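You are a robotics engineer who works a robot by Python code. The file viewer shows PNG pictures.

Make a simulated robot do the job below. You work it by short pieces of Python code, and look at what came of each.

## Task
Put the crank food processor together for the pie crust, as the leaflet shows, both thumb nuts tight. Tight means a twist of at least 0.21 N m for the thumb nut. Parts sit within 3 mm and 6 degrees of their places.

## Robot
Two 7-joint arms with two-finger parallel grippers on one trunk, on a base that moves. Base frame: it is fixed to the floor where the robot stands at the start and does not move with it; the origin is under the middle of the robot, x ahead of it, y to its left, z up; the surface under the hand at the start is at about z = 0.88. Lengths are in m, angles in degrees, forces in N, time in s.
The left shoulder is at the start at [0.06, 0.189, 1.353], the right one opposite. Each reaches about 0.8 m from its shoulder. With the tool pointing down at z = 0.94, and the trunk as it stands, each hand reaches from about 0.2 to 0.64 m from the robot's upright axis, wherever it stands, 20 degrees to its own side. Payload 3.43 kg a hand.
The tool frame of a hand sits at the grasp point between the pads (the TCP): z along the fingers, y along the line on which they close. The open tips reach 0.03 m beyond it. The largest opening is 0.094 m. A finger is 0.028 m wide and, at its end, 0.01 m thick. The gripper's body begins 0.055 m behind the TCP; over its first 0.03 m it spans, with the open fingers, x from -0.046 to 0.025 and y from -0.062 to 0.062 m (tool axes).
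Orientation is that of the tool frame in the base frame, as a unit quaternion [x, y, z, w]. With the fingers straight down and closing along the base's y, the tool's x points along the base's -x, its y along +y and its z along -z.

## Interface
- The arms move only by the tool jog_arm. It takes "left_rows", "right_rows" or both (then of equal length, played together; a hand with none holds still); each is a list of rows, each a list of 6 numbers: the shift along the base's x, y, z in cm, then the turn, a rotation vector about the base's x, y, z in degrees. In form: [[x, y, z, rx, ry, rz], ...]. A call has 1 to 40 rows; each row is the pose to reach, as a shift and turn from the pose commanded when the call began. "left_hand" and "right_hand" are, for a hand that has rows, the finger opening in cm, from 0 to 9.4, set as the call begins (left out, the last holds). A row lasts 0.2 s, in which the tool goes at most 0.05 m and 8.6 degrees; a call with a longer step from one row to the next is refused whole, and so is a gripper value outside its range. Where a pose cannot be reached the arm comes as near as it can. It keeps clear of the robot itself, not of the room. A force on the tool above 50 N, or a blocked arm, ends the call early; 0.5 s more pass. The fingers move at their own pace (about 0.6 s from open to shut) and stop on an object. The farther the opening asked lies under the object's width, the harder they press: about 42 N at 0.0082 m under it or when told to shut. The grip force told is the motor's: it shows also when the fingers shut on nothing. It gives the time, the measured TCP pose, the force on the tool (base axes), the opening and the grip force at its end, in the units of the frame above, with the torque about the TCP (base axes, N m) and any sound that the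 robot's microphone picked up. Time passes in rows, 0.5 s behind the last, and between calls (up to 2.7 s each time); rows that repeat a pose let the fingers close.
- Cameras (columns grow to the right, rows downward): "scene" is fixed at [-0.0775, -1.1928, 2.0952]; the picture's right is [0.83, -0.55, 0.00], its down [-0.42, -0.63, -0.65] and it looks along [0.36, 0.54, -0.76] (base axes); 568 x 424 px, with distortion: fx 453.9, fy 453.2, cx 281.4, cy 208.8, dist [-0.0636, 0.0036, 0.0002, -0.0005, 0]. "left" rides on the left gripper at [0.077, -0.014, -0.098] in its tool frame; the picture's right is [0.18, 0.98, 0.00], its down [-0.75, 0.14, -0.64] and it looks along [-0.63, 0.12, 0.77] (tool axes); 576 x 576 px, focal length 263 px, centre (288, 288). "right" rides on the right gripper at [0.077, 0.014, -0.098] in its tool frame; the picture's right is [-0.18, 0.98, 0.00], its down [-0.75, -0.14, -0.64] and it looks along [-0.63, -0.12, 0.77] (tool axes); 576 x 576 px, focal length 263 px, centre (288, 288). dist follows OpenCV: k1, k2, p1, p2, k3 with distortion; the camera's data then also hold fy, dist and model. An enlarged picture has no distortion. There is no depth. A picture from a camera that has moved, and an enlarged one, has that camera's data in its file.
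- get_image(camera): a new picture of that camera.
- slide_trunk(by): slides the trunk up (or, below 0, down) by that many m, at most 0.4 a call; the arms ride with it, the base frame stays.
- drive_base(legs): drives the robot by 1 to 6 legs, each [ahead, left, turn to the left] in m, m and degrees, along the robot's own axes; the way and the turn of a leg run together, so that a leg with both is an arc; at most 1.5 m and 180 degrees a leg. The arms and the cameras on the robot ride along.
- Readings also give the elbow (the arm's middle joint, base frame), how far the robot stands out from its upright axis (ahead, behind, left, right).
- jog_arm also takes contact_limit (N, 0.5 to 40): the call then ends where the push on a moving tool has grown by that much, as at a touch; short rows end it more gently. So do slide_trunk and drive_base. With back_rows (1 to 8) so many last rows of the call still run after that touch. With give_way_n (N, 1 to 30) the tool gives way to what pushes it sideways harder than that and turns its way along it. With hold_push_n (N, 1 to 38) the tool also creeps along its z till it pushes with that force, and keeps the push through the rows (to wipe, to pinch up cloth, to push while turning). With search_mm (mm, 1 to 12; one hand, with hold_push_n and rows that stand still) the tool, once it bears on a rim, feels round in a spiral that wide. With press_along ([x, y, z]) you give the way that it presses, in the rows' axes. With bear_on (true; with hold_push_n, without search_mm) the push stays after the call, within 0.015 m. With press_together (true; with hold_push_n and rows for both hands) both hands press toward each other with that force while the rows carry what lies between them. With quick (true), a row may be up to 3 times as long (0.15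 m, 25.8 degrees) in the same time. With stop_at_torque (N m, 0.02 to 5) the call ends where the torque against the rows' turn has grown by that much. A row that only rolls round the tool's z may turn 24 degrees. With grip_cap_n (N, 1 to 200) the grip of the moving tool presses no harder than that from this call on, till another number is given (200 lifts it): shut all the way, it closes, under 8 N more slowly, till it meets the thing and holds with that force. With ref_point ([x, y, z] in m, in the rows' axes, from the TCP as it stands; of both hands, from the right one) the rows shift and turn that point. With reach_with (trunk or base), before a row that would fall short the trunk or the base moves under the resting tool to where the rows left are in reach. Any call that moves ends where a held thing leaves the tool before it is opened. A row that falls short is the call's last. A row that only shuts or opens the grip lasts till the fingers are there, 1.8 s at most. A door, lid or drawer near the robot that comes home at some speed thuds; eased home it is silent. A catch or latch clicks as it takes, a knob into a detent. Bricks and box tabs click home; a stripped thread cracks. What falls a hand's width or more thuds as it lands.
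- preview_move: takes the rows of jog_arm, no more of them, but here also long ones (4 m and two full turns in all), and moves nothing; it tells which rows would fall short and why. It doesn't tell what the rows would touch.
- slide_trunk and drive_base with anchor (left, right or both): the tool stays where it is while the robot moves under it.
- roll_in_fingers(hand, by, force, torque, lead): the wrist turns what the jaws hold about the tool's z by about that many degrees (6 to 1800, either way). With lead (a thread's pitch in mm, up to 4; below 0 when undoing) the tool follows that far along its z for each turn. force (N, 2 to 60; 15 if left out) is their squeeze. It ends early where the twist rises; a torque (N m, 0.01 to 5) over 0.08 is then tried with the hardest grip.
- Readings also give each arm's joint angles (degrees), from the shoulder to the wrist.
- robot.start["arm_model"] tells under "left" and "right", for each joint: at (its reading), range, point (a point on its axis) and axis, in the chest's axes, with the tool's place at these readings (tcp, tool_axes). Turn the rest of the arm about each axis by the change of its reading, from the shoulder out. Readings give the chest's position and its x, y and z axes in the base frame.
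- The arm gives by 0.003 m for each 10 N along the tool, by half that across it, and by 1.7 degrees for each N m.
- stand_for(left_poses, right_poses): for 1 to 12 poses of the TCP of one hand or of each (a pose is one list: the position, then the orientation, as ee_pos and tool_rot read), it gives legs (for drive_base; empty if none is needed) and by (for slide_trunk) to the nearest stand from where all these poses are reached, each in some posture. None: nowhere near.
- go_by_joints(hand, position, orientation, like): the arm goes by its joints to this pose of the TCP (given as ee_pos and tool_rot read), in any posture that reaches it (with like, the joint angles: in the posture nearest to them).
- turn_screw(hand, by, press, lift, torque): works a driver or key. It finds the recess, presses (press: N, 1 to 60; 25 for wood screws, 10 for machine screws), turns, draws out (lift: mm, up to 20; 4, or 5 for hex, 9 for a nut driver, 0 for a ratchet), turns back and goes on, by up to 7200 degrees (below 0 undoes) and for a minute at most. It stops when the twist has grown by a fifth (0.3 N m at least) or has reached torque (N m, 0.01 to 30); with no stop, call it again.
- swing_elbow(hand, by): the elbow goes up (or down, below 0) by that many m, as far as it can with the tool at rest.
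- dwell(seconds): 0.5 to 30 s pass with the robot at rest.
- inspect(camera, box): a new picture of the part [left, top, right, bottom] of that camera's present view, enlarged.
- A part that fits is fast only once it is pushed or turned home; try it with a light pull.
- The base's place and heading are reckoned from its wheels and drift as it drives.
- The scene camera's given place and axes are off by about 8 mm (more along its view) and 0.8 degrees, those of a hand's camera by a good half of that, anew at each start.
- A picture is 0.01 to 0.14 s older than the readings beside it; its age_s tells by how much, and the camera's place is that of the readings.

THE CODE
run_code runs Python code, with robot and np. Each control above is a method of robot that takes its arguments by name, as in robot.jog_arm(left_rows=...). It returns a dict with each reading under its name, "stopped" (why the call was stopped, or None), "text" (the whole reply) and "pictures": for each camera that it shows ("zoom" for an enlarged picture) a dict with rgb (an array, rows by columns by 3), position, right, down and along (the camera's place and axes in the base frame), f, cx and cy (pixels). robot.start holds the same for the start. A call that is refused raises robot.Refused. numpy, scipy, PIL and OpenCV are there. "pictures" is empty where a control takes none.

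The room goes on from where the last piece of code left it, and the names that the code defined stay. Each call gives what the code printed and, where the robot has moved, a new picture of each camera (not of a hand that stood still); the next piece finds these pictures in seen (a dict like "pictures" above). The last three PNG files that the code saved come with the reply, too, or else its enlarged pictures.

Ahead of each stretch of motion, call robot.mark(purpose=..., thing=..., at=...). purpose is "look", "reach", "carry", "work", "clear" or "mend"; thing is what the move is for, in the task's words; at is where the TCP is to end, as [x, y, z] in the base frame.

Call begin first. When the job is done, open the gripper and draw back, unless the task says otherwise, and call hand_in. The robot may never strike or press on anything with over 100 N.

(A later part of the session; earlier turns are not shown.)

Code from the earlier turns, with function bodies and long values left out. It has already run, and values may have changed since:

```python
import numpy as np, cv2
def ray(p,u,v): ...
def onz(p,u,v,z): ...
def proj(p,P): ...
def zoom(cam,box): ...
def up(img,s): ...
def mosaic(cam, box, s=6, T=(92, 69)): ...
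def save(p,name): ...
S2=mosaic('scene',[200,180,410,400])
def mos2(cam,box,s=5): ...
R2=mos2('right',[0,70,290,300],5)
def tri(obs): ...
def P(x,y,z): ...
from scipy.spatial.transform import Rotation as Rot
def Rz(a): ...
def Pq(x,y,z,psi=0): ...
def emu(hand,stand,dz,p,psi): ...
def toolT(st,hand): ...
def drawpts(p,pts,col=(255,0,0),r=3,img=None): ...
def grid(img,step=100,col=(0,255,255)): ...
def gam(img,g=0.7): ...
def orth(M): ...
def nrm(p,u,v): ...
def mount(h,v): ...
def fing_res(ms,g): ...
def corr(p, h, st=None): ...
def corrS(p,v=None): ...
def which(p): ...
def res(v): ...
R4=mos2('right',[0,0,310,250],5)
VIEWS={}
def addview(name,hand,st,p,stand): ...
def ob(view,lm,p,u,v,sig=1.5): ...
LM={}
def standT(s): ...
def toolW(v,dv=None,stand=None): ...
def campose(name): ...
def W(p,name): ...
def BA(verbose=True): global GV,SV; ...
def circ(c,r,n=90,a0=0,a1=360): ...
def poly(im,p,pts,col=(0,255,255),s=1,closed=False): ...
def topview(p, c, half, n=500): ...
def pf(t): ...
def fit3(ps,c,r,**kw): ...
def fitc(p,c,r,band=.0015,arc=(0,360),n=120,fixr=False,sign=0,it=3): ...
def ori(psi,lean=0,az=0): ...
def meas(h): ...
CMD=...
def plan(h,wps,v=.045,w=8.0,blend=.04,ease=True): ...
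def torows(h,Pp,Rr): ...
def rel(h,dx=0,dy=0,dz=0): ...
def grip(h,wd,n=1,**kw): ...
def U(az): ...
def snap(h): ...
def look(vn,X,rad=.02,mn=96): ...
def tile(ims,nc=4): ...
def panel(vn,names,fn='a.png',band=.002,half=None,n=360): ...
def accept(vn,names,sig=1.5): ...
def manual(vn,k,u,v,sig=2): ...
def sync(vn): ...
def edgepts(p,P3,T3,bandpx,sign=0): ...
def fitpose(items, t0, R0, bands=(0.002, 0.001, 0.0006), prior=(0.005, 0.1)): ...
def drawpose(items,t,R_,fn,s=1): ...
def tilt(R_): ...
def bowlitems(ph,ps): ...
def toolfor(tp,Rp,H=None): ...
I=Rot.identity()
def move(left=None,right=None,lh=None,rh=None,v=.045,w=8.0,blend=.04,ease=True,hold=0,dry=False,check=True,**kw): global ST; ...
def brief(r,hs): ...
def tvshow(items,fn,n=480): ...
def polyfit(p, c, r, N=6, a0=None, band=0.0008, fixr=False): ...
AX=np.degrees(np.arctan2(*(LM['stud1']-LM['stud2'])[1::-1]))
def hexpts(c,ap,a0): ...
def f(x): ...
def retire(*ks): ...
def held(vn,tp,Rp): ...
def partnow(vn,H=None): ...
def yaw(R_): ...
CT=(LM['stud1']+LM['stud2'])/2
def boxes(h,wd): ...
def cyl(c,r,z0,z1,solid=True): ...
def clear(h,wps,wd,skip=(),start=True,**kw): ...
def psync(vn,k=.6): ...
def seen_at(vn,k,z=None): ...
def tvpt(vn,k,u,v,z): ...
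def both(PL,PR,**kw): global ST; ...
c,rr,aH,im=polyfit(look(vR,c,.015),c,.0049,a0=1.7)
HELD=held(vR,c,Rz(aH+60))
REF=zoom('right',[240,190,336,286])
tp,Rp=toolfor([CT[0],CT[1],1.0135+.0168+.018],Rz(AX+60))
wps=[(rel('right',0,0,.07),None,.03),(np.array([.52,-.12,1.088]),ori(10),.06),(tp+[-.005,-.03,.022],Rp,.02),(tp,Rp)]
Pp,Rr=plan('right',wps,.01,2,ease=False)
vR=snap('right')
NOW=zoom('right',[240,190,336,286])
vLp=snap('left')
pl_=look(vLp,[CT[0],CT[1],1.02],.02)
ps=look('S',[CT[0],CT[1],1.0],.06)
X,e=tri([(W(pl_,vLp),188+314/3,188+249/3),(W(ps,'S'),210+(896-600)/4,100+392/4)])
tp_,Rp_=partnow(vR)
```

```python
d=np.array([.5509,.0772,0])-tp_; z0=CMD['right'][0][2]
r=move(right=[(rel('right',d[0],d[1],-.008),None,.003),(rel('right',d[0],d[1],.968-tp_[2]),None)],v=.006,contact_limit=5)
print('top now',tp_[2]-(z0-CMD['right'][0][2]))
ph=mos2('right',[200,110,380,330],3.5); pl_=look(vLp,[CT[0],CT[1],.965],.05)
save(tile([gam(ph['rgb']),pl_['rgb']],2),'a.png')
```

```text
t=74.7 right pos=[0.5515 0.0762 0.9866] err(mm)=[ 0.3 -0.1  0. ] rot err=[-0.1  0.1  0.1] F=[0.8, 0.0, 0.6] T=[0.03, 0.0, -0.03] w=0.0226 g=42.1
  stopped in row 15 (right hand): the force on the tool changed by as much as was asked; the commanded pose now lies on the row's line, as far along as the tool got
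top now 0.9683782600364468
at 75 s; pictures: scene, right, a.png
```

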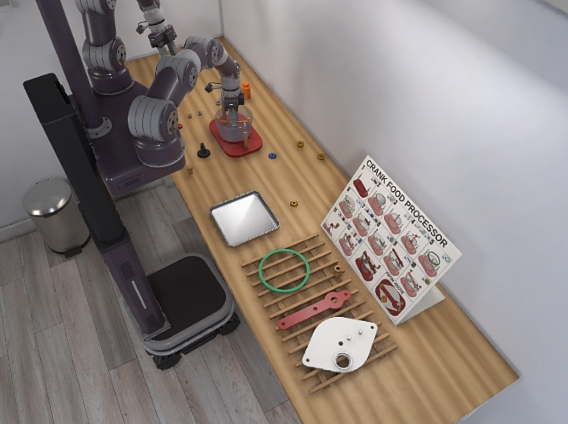

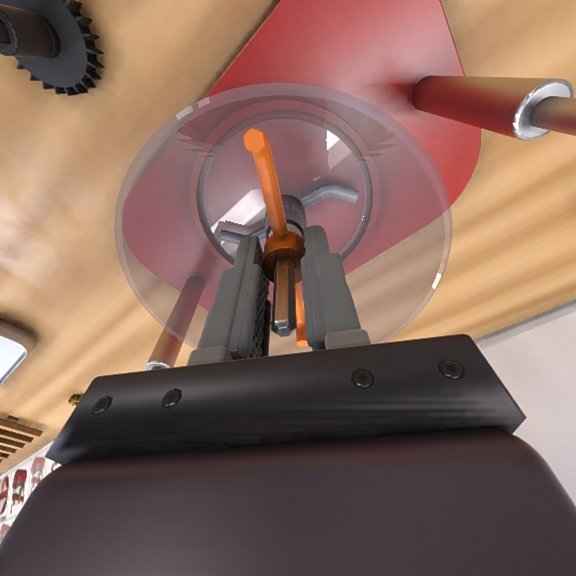

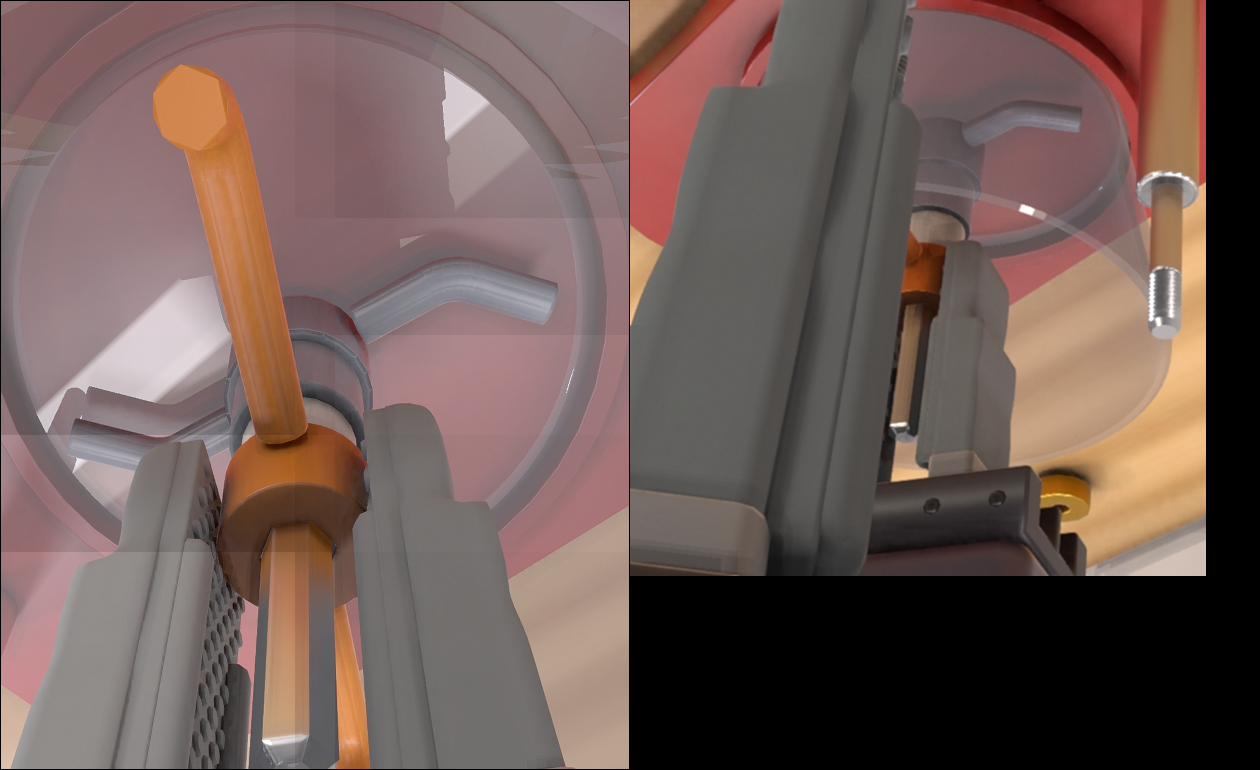

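```python
R4w,R2w,S2w=W(R4,'R1'),W(R2,'R0'),W(S2,'S')
X,e,rr=fit3([R4w,R2w,S2w],[.3557,-.5747,.904],.0787,band=.002); print('gasket',X,e,rr); GK=X
print('slat',tri([(R2w,1119,63),(S2w,262,517)]),tri([(R2w,1305,965),(R4w,1446,1051),(S2w,732,318)]))
robot.mark(purpose='clear',thing='upper (orange) blade',at=[float(x) for x in rel('right',0,0,.08)])
r=grip('right',3.4)
RK=ori(-50); GG=np.array([GK[0],GK[1],.8965+.031])+U(220)*.0739
wr=[(rel('right',0,0,.085),None,.02),(np.array([.47,-.10,1.08]),ori(-40),.08),(GG+[.02,.08,.08],RK,.06),(GG+[0,0,.035],RK)]
clear('right',wr,.034)
robot.mark(purpose='reach',thing='gasket',at=[float(x) for x in GG])
r=move(right=wr)
vR=snap('right'); panel(vR,['br_h1','br_h2','br_h3','br_h4','lid_c','lid_h2'],'b.png')
ph=W(mos2('right',[200,0,576,340],3),vR); save(ph,'a.png')
```

```text
gasket [ 0.3549 -0.5746  0.9037] [0.1 0.1 0.2] [np.float64(78.66), np.float64(78.72), np.float64(78.63)]
slat (array([ 0.2536, -0.4847,  0.9018]), [np.float64(1.2), np.float64(1.2)]) (array([ 0.5346, -0.5084,  0.893 ]), [np.float64(0.3), np.float64(0.5), np.float64(0.4)])
t=75.4 right pos=[0.5515 0.0762 0.9863] err(mm)=[ 0.3 -0.1 -0.3] rot err=[-0.1  0.1  0.1] F=[-0.3, 0.3, 0.1] T=[-0.02, 0.02, 0.0] w=0.0336 g=0.1
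clearance {'post1': (22, 'f1', 0.23), 'bowl': (35, 'F2', 0.0), 'shaft': (10, 'F1', 0.0)}
t=80.6 right pos=[ 0.2993 -0.6216  0.9636] err(mm)=[1.  0.5 1.1] rot err=[0.2 0.1 0.1] F=[0.6, -0.4, -0.1] T=[-0.02, 0.02, 0.0] w=0.0336 g=0.1
R21 br_h1 d(mm) [ 0.49 -0.63] r 4.96 e 0.04
R21 br_h2 d(mm) [ 0.92 -0.52] r 6.29 e 0.04
R21 br_h3 d(mm) [ 0.45 -1.38] r 10.2 e 0.18
R21 br_h4 d(mm) [0.14 2.09] r 5.0 e 0.16
R21 lid_c d(mm) [-2.09  1.07] r 6.58 e 0.18
R21 lid_h2 d(mm) [0.89 1.85] r 4.99 e 0.19
at 81 s; pictures: scene, right, b.png, a.png
```

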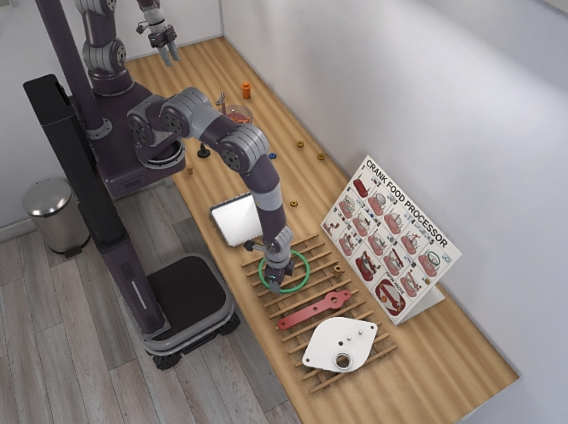

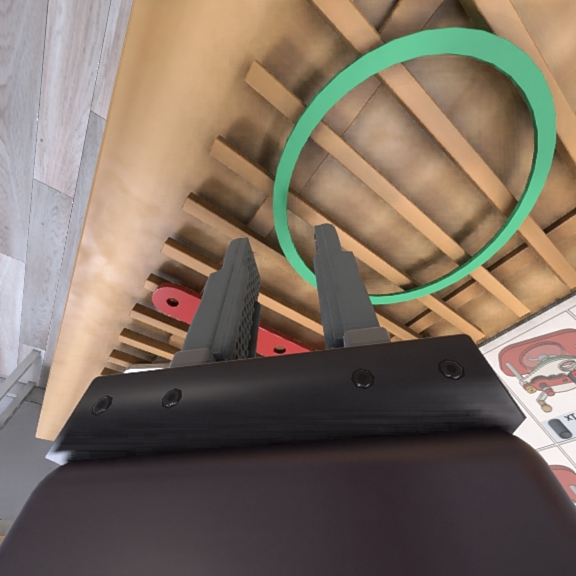

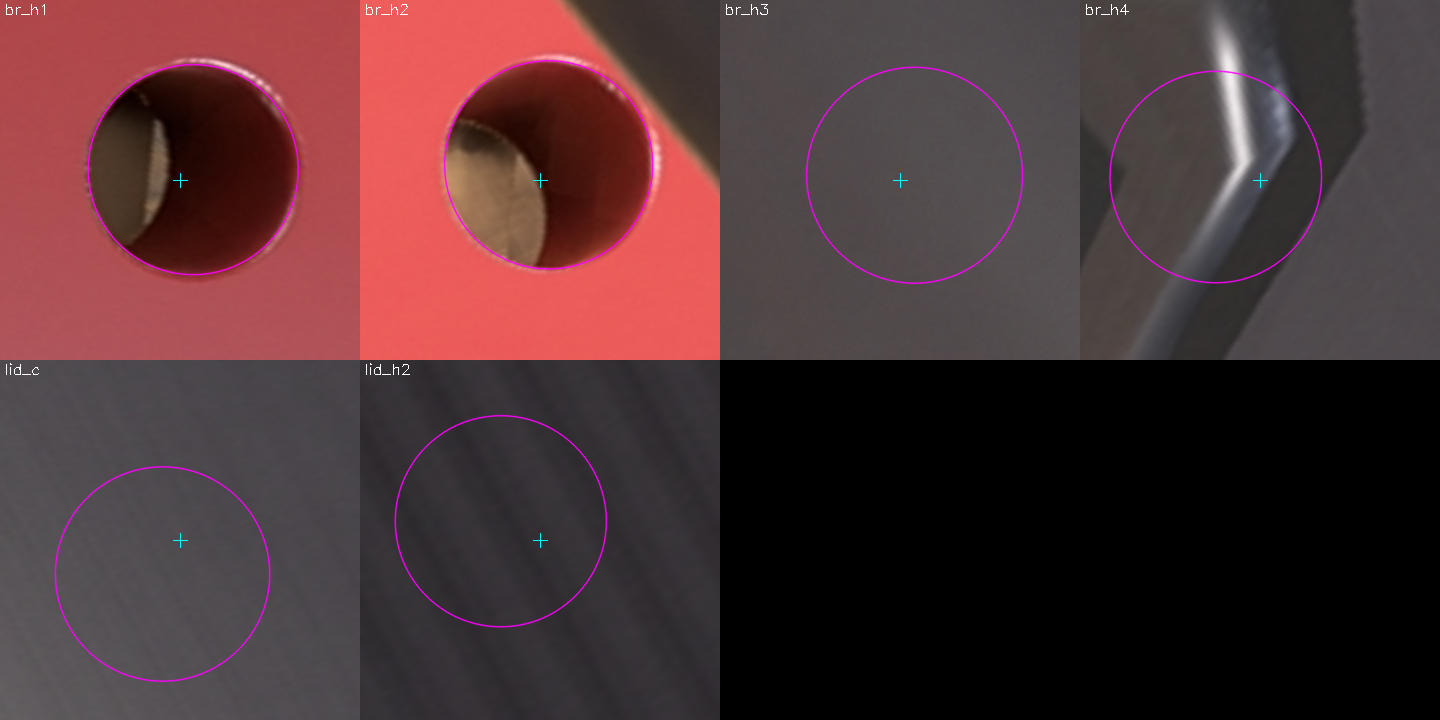

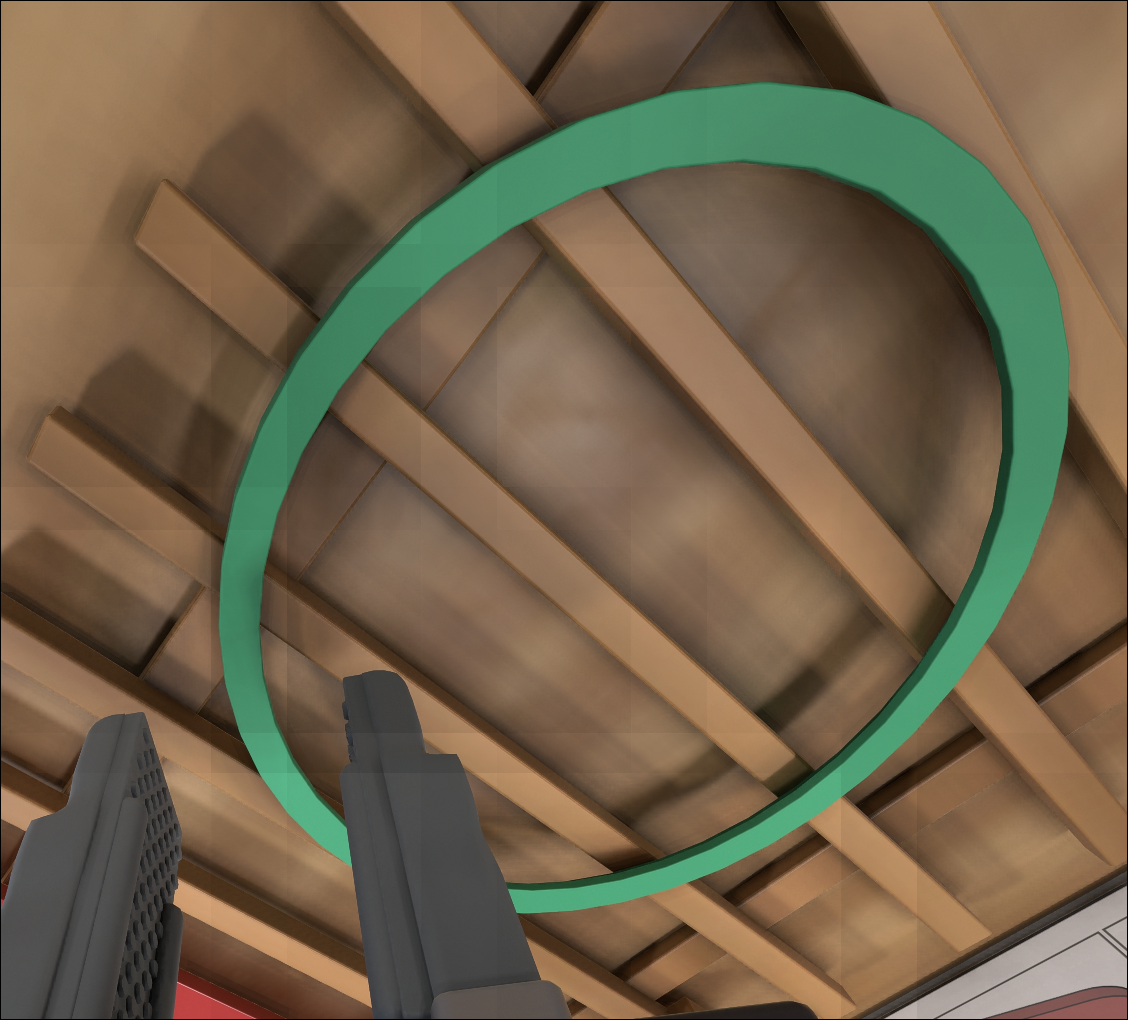

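```python
accept(vR,['br_h1','br_h2'])
def gasket_fit(p,z,c0,arcs=((-60,170),(250,290))):
    it=[(p,[0,0,0],.0787,a) for a in arcs[:1]]+[(p,[0,0,0],.0706,(70,250))]
    return it
t1=fitc(ph,GK,.0787,band=.0015,arc=(-60,130)); print(pf(t1))
ob(vR,'gasket',ph,*proj(ph,t1[0])[0])
for vn,p in(('R1',R4w),('R0',R2w),('S',S2w)):
    t1=fitc(p,GK,.0787,band=.001,arc=(-60,130) if vn=='S' else (0,360)); ob(vn,'gasket',p,*proj(p,t1[0])[0])
BA(False); psync(vR); ph=W(ph,vR); R2w=W(R2,'R0'); GK=LM['gasket']; print(GK,LM['br_h2'])
for a,b in(((166,180),(853,86)),((136,238),(815,91)),((52,411),(706,98)),((28,459),(664,104))): print(tri([(ph,*a),(R2w,*b)]))
for dz in(0,.002,.003,.004): print(dz,pf(fitc(ph,GK-[0,0,dz],.0706,band=.0005,arc=(-50,10),fixr=True)))
```

```text
(0.3561,-0.5749,0.9037) r=78.98 e=0.06
err right [1.84 0.34 0.81] [0.17 0.07 0.13]
[ 0.3551 -0.5746  0.9043] [ 0.3577 -0.735   0.9014]
(array([ 0.2469, -0.5573,  0.8904]), [np.float64(0.2), np.float64(0.2)])
(array([ 0.2462, -0.5661,  0.8943]), [np.float64(0.1), np.float64(0.1)])
(array([ 0.2419, -0.5987,  0.8851]), [np.float64(0.0), np.float64(0.0)])
(array([ 0.2415, -0.6068,  0.8925]), [np.float64(0.2), np.float64(0.2)])
0 (0.3550,-0.5747,0.9043) r=70.60 e=0.06
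0.002 (0.3555,-0.5746,0.9023) r=70.60 e=0.17
0.003 (0.3554,-0.5747,0.9013) r=70.60 e=0.06
0.004 (0.3555,-0.5751,0.9003) r=70.60 e=0.11
at 81 s; pictures: none, as the robot has not moved
```

```python
GG=np.array([GK[0],GK[1],.897+.030])+U(220)*.074
r=move(right=[(GG,RK)],v=.015,rh=2.4)
r=grip('right',0)
vR=snap('right'); panel(vR,['br_h1','br_h2'],'b.png')
ph=W(mos2('right',[220,0,576,340],3),vR); save(ph,'a.png')
```

```text
t=81.8 right pos=[ 0.297  -0.6223  0.9266] err(mm)=[-1.5 -0.1 -0.4] rot err=[0.2 0.2 0.1] F=[-0.1, -0.3, 0.5] T=[-0.03, 0.01, 0.03] w=0.0238 g=0.1
t=82.4 right pos=[ 0.2968 -0.6237  0.9268] err(mm)=[-1.7 -1.5 -0.2] rot err=[0.4 0.2 0. ] F=[-0.2, -0.7, 0.4] T=[-0.01, 0.0, 0.01] w=0.0087 g=42.4
R22 br_h1 d(mm) [-0.75  0.77] r 4.91 e 0.04
R22 br_h2 d(mm) [ 1.5 -2.1] r 6.27 e 0.11
at 82 s; pictures: scene, right, b.png, a.png
```

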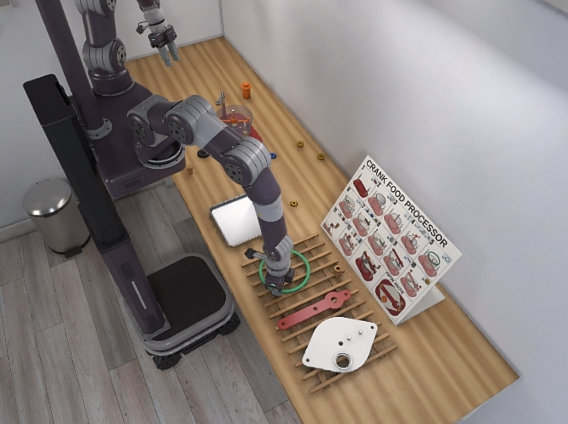

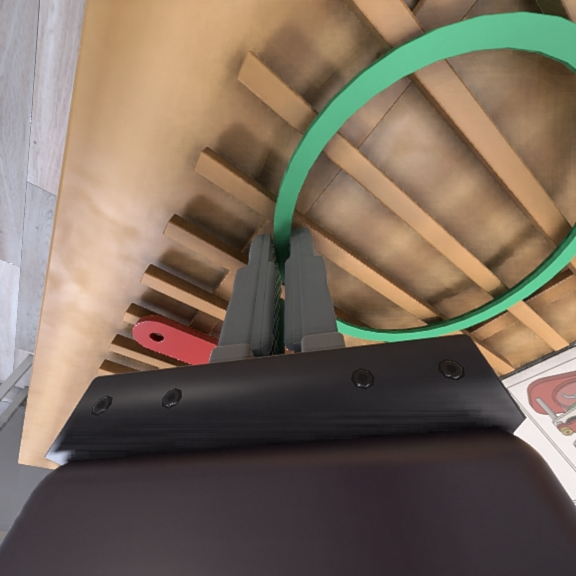

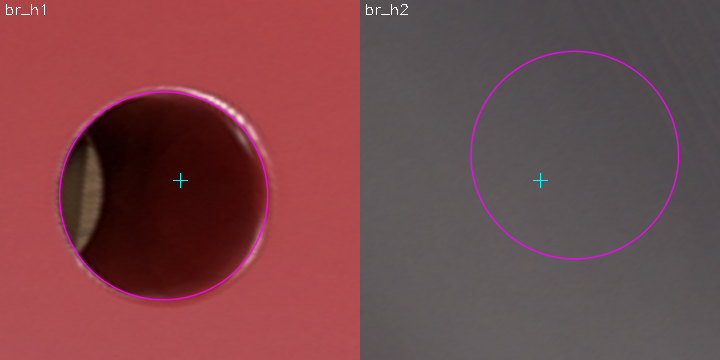

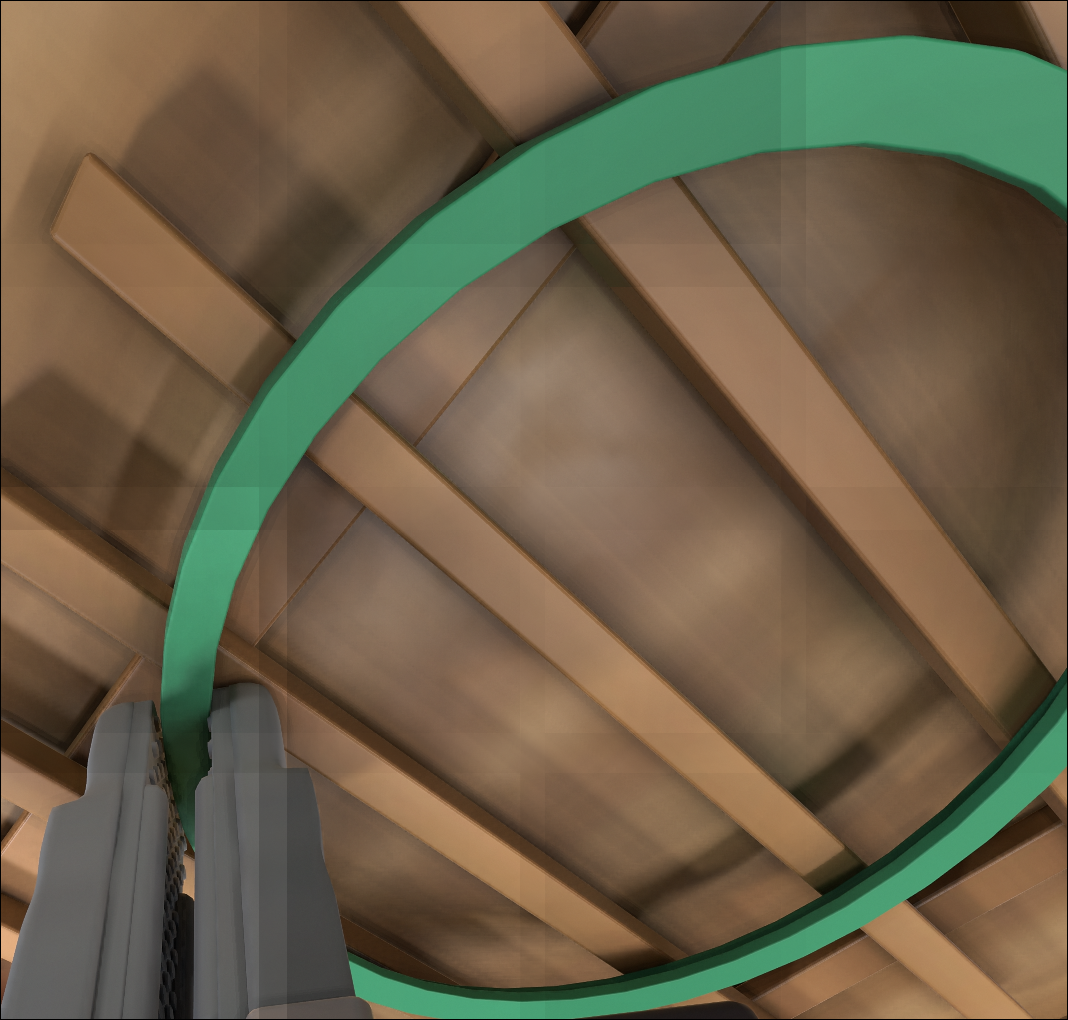

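```python
accept(vR,['br_h1']); BA(False); psync(vR); ph=W(ph,vR)
def gitems(p): return [(p,[0,0,0],.0787,(60,120)),(p,[0,0,0],.0706,(60,200)),(p,[0,0,0],.0787,(-70,-5)),(p,[0,0,0],.0706,(-70,-5))]
it=gitems(ph); t,R_,e=fitpose(it,GK,I,bands=(.0015,.0008,.0005)); print('gasket',t,tilt(R_),e)
HELD=held(vR,t,R_); retire('gasket')
tp,Rp=toolfor([CT[0],CT[1],1.045],I)
wr=[(rel('right',0,0,.08),None,.04),(np.array([.40,-.35,1.095]),None,.1),(tp+[-.02,-.06,.03],Rp,.03),(tp,Rp)]
robot.mark(purpose='carry',thing='gasket',at=[float(x) for x in tp-[0,0,.06]])
r=move(right=wr,v=.04)
vR=snap('right'); panel(vR,['sh1','stud1','blue','biggear','nut1','nut2','gold','stud2'],'b.png')
ph=W(mos2('right',[220,0,576,340],3),vR); ps=look('S',[CT[0],CT[1],1.01],.10)
t0,R0=partnow(vR); it=gitems(ph)+[(ps,[0,0,0],.0787,(-30,120)),(ps,[0,0,0],.0706,(-110,-20))]
t,R_,e=fitpose(it,t0,R0,bands=(.003,.0015,.0008,.0005)); print('gasket',t,tilt(R_),e,'predicted',t0); drawpose(it,t,R_,'a.png')
```

```text
err right [ 0.67 -1.72 -0.78] [0.28 0.18 0.11]
gasket [ 0.3553 -0.575   0.9063] [ 0.94 -0.34] 0.28343357006672437
t=87.7 right pos=[0.4946 0.03   1.0668] err(mm)=[0.1 2.1 2.5] rot err=[-0.4  0.1 -0.3] F=[1.2, -0.1, -0.7] T=[0.02, 0.01, 0.03] w=0.0087 g=42.6
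R23 sh1 d(mm) [ 1.46 -0.99] r 7.54 e 0.12
R23 stud1 d(mm) [-2.   -1.02] r 2.99 e 0.11
R23 blue d(mm) [-2.05  1.16] r 4.23 e 0.13
R23 biggear d(mm) [ 0.6  -1.27] r 4.95 e 0.09
R23 nut1 d(mm) [0.08 0.62] r 4.12 e 0.22
R23 nut2 d(mm) [ 1.28 -2.36] r 4.2 e 0.19
R23 gold d(mm) [2.06 1.48] r 9.2 e 0.25
R23 stud2 d(mm) [1.98 1.98] r 3.0 e nan
gasket [0.5518 0.0773 1.0485] [ 0.05 -1.01] 0.646624134273395 predicted [0.5518 0.0784 1.0473]
at 88 s; pictures: scene, right, b.png, a.png
```

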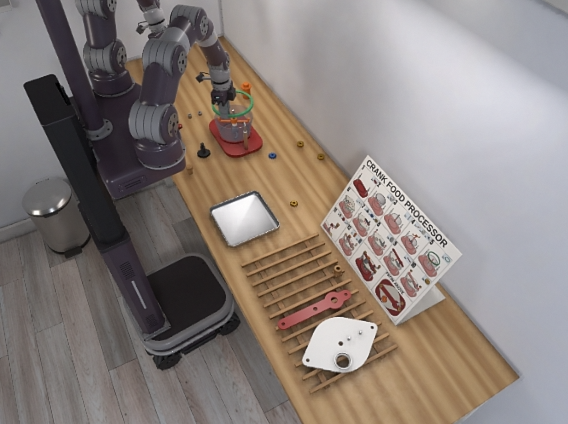

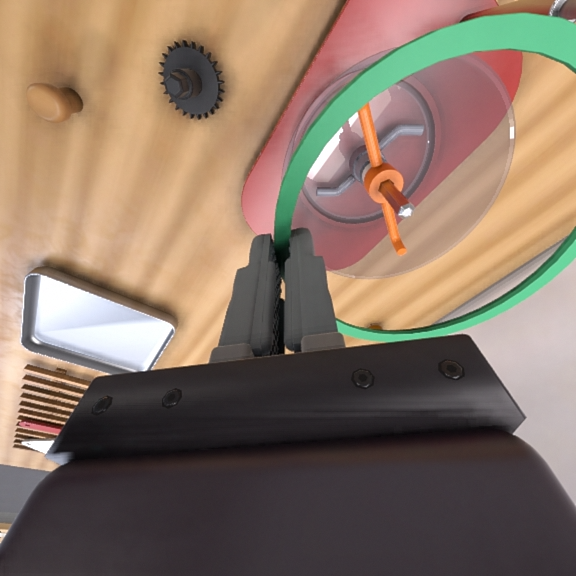

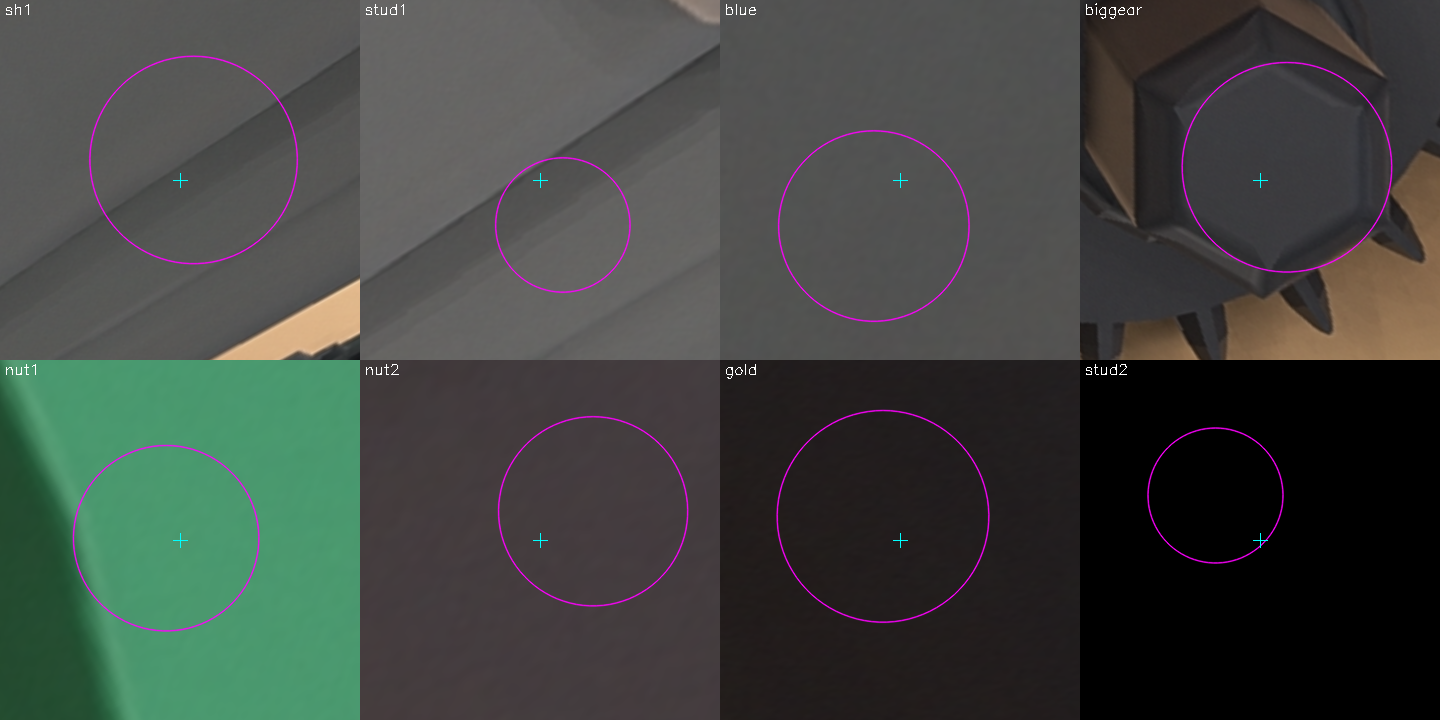

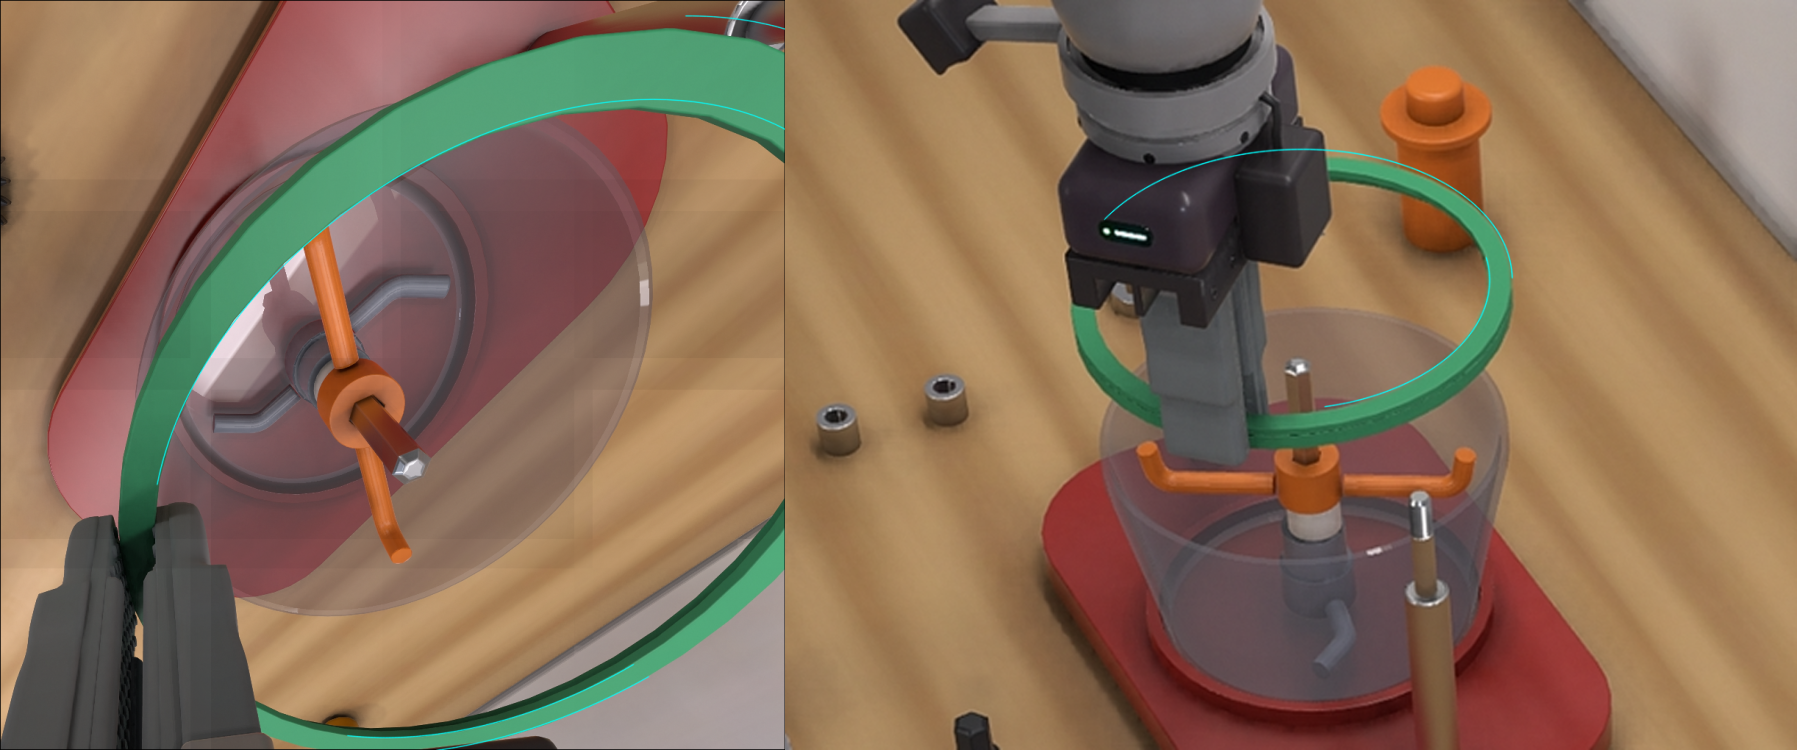

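```python
def gmask(p,top=True):
    a=cv2.GaussianBlur(p['rgb'].astype(np.float32),(0,0),.8); g=a[...,1]-a[...,0]
    m=np.clip((g-(42 if top else 0))/(20 if top else 45),0,1) if top else np.clip((g+20)/80,0,1)
    q=dict(p); q['rgb']=np.repeat((m*255).astype(np.uint8)[...,None],3,2); return q
manual(vR,'biggear',1273,166); BA(False); ph=W(ph,vR); ps=W(ps,'S')
mh,ms_=gmask(ph),gmask(ps,False)
it=[(mh,[0,0,0],.0787,(60,195)),(mh,[0,0,0],.0706,(60,195)),(mh,[0,0,0],.0787,(-60,-5)),(mh,[0,0,0],.0706,(-70,-5)),(ms_,[0,0,0],.0787,(-25,50)),(ms_,[0,0,0],.0706,(-110,-50))]
t0,R0=partnow(vR)
t,R_,e=fitpose(it,t0-[0,0,.002],R0,bands=(.003,.002,.001,.0006)); print('gasket',t,tilt(R_),e,'predicted',t0); drawpose(it,t,R_,'a.png')
it2=[(ph,[0,0,0],.0757,(-110,50))]; tr,Rr_,e=fitpose(it2,[CT[0],CT[1],.9805],I,prior=(.001,.0001)); print('rim',tr,e)
```

```text
gasket [0.5521 0.0773 1.0457] [-1.14  0.3 ] 0.4998898235722662 predicted [0.5513 0.0788 1.0473]
rim [0.5524 0.0769 0.9804] 0.0571878979951389
at 88 s; pictures: a.png
```

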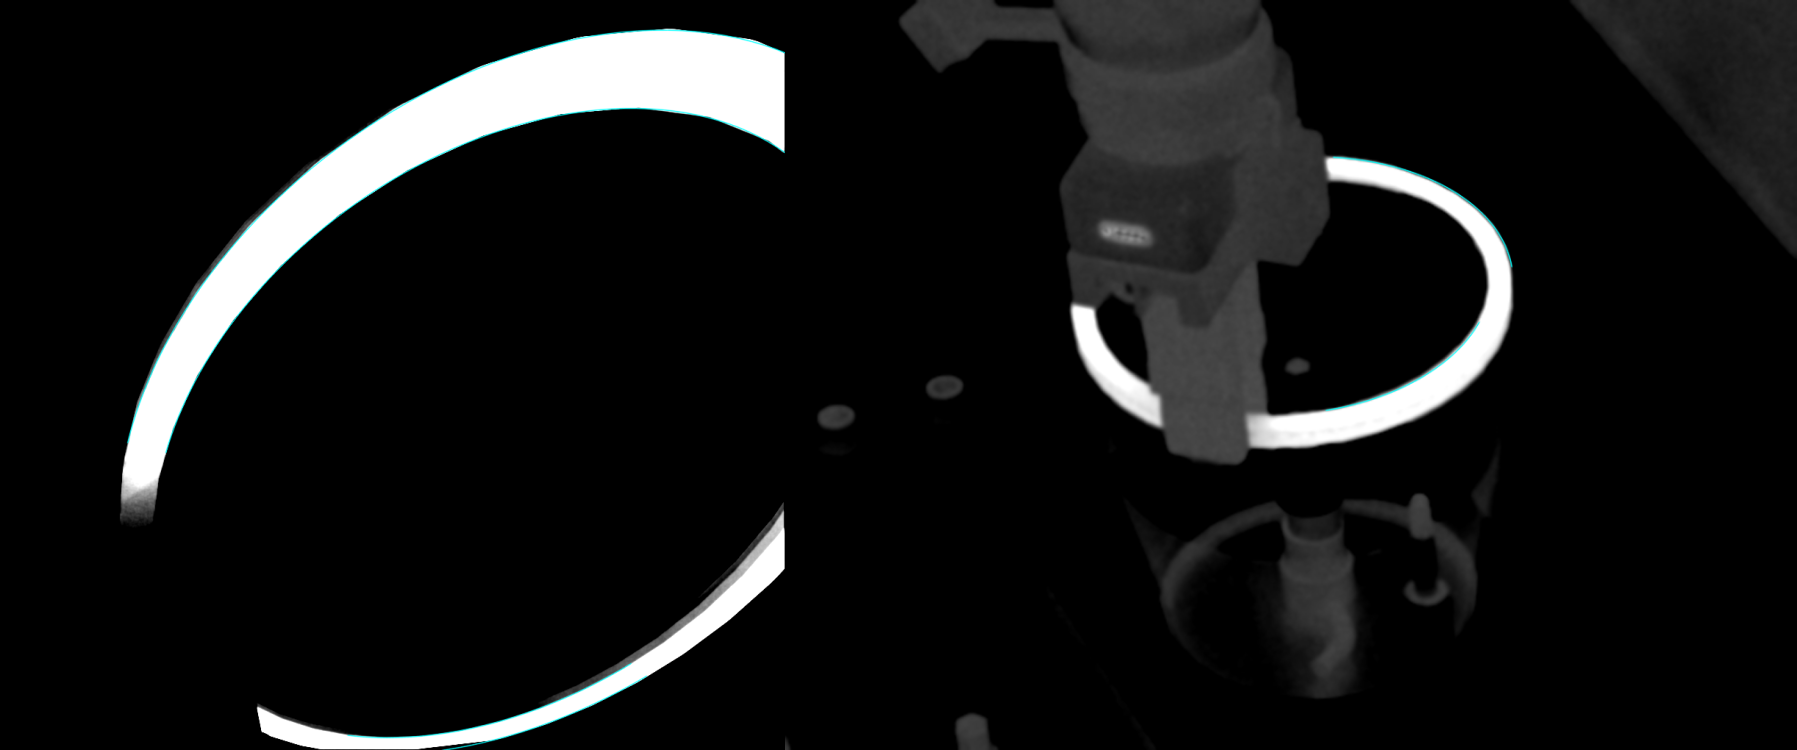

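```python
R_=Rot.from_rotvec((R_.as_rotvec()*[1,1,0])); HELD=held(vR,t,R_); psync(vR,.7)
tp,Rp=toolfor([.5516,.0769,.9805+.009+.004],I)
r=move(right=[(tp,Rp)],v=.02)
vR=snap('right'); panel(vR,['biggear','sh2','nut1','blue'],'b.png')
ph=W(mos2('right',[220,0,576,340],4),vR); ps=look('S',[CT[0],CT[1],.98],.10); save(ph,'a.png')
pl_=look(vLp,[CT[0],CT[1],.985],.09); save(tile([up(ps['rgb'],1.5),pl_['rgb']],2),'c.png')
```

```text
err right [0.2  2.43 2.62] [-0.37  0.02 -0.21]
t=88.9 right pos=[0.4923 0.0297 1.0149] err(mm)=[-2.3 -0.1 -0.7] rot err=[-0.   0.1 -0.1] F=[-0.6, -1.0, -0.1] T=[-0.03, 0.0, -0.01] w=0.0087 g=41.9
R24 biggear d(mm) [ 0.06 -0.95] r 4.86 e 0.07
R24 sh2 d(mm) [0.24 3.89] r 10.01 e 0.13
R24 nut1 d(mm) [1.65 1.92] r 4.02 e 0.16
R24 blue d(mm) [0.37 1.87] r 3.85 e 0.12
at 89 s; pictures: scene, right, b.png, a.png, c.png
```

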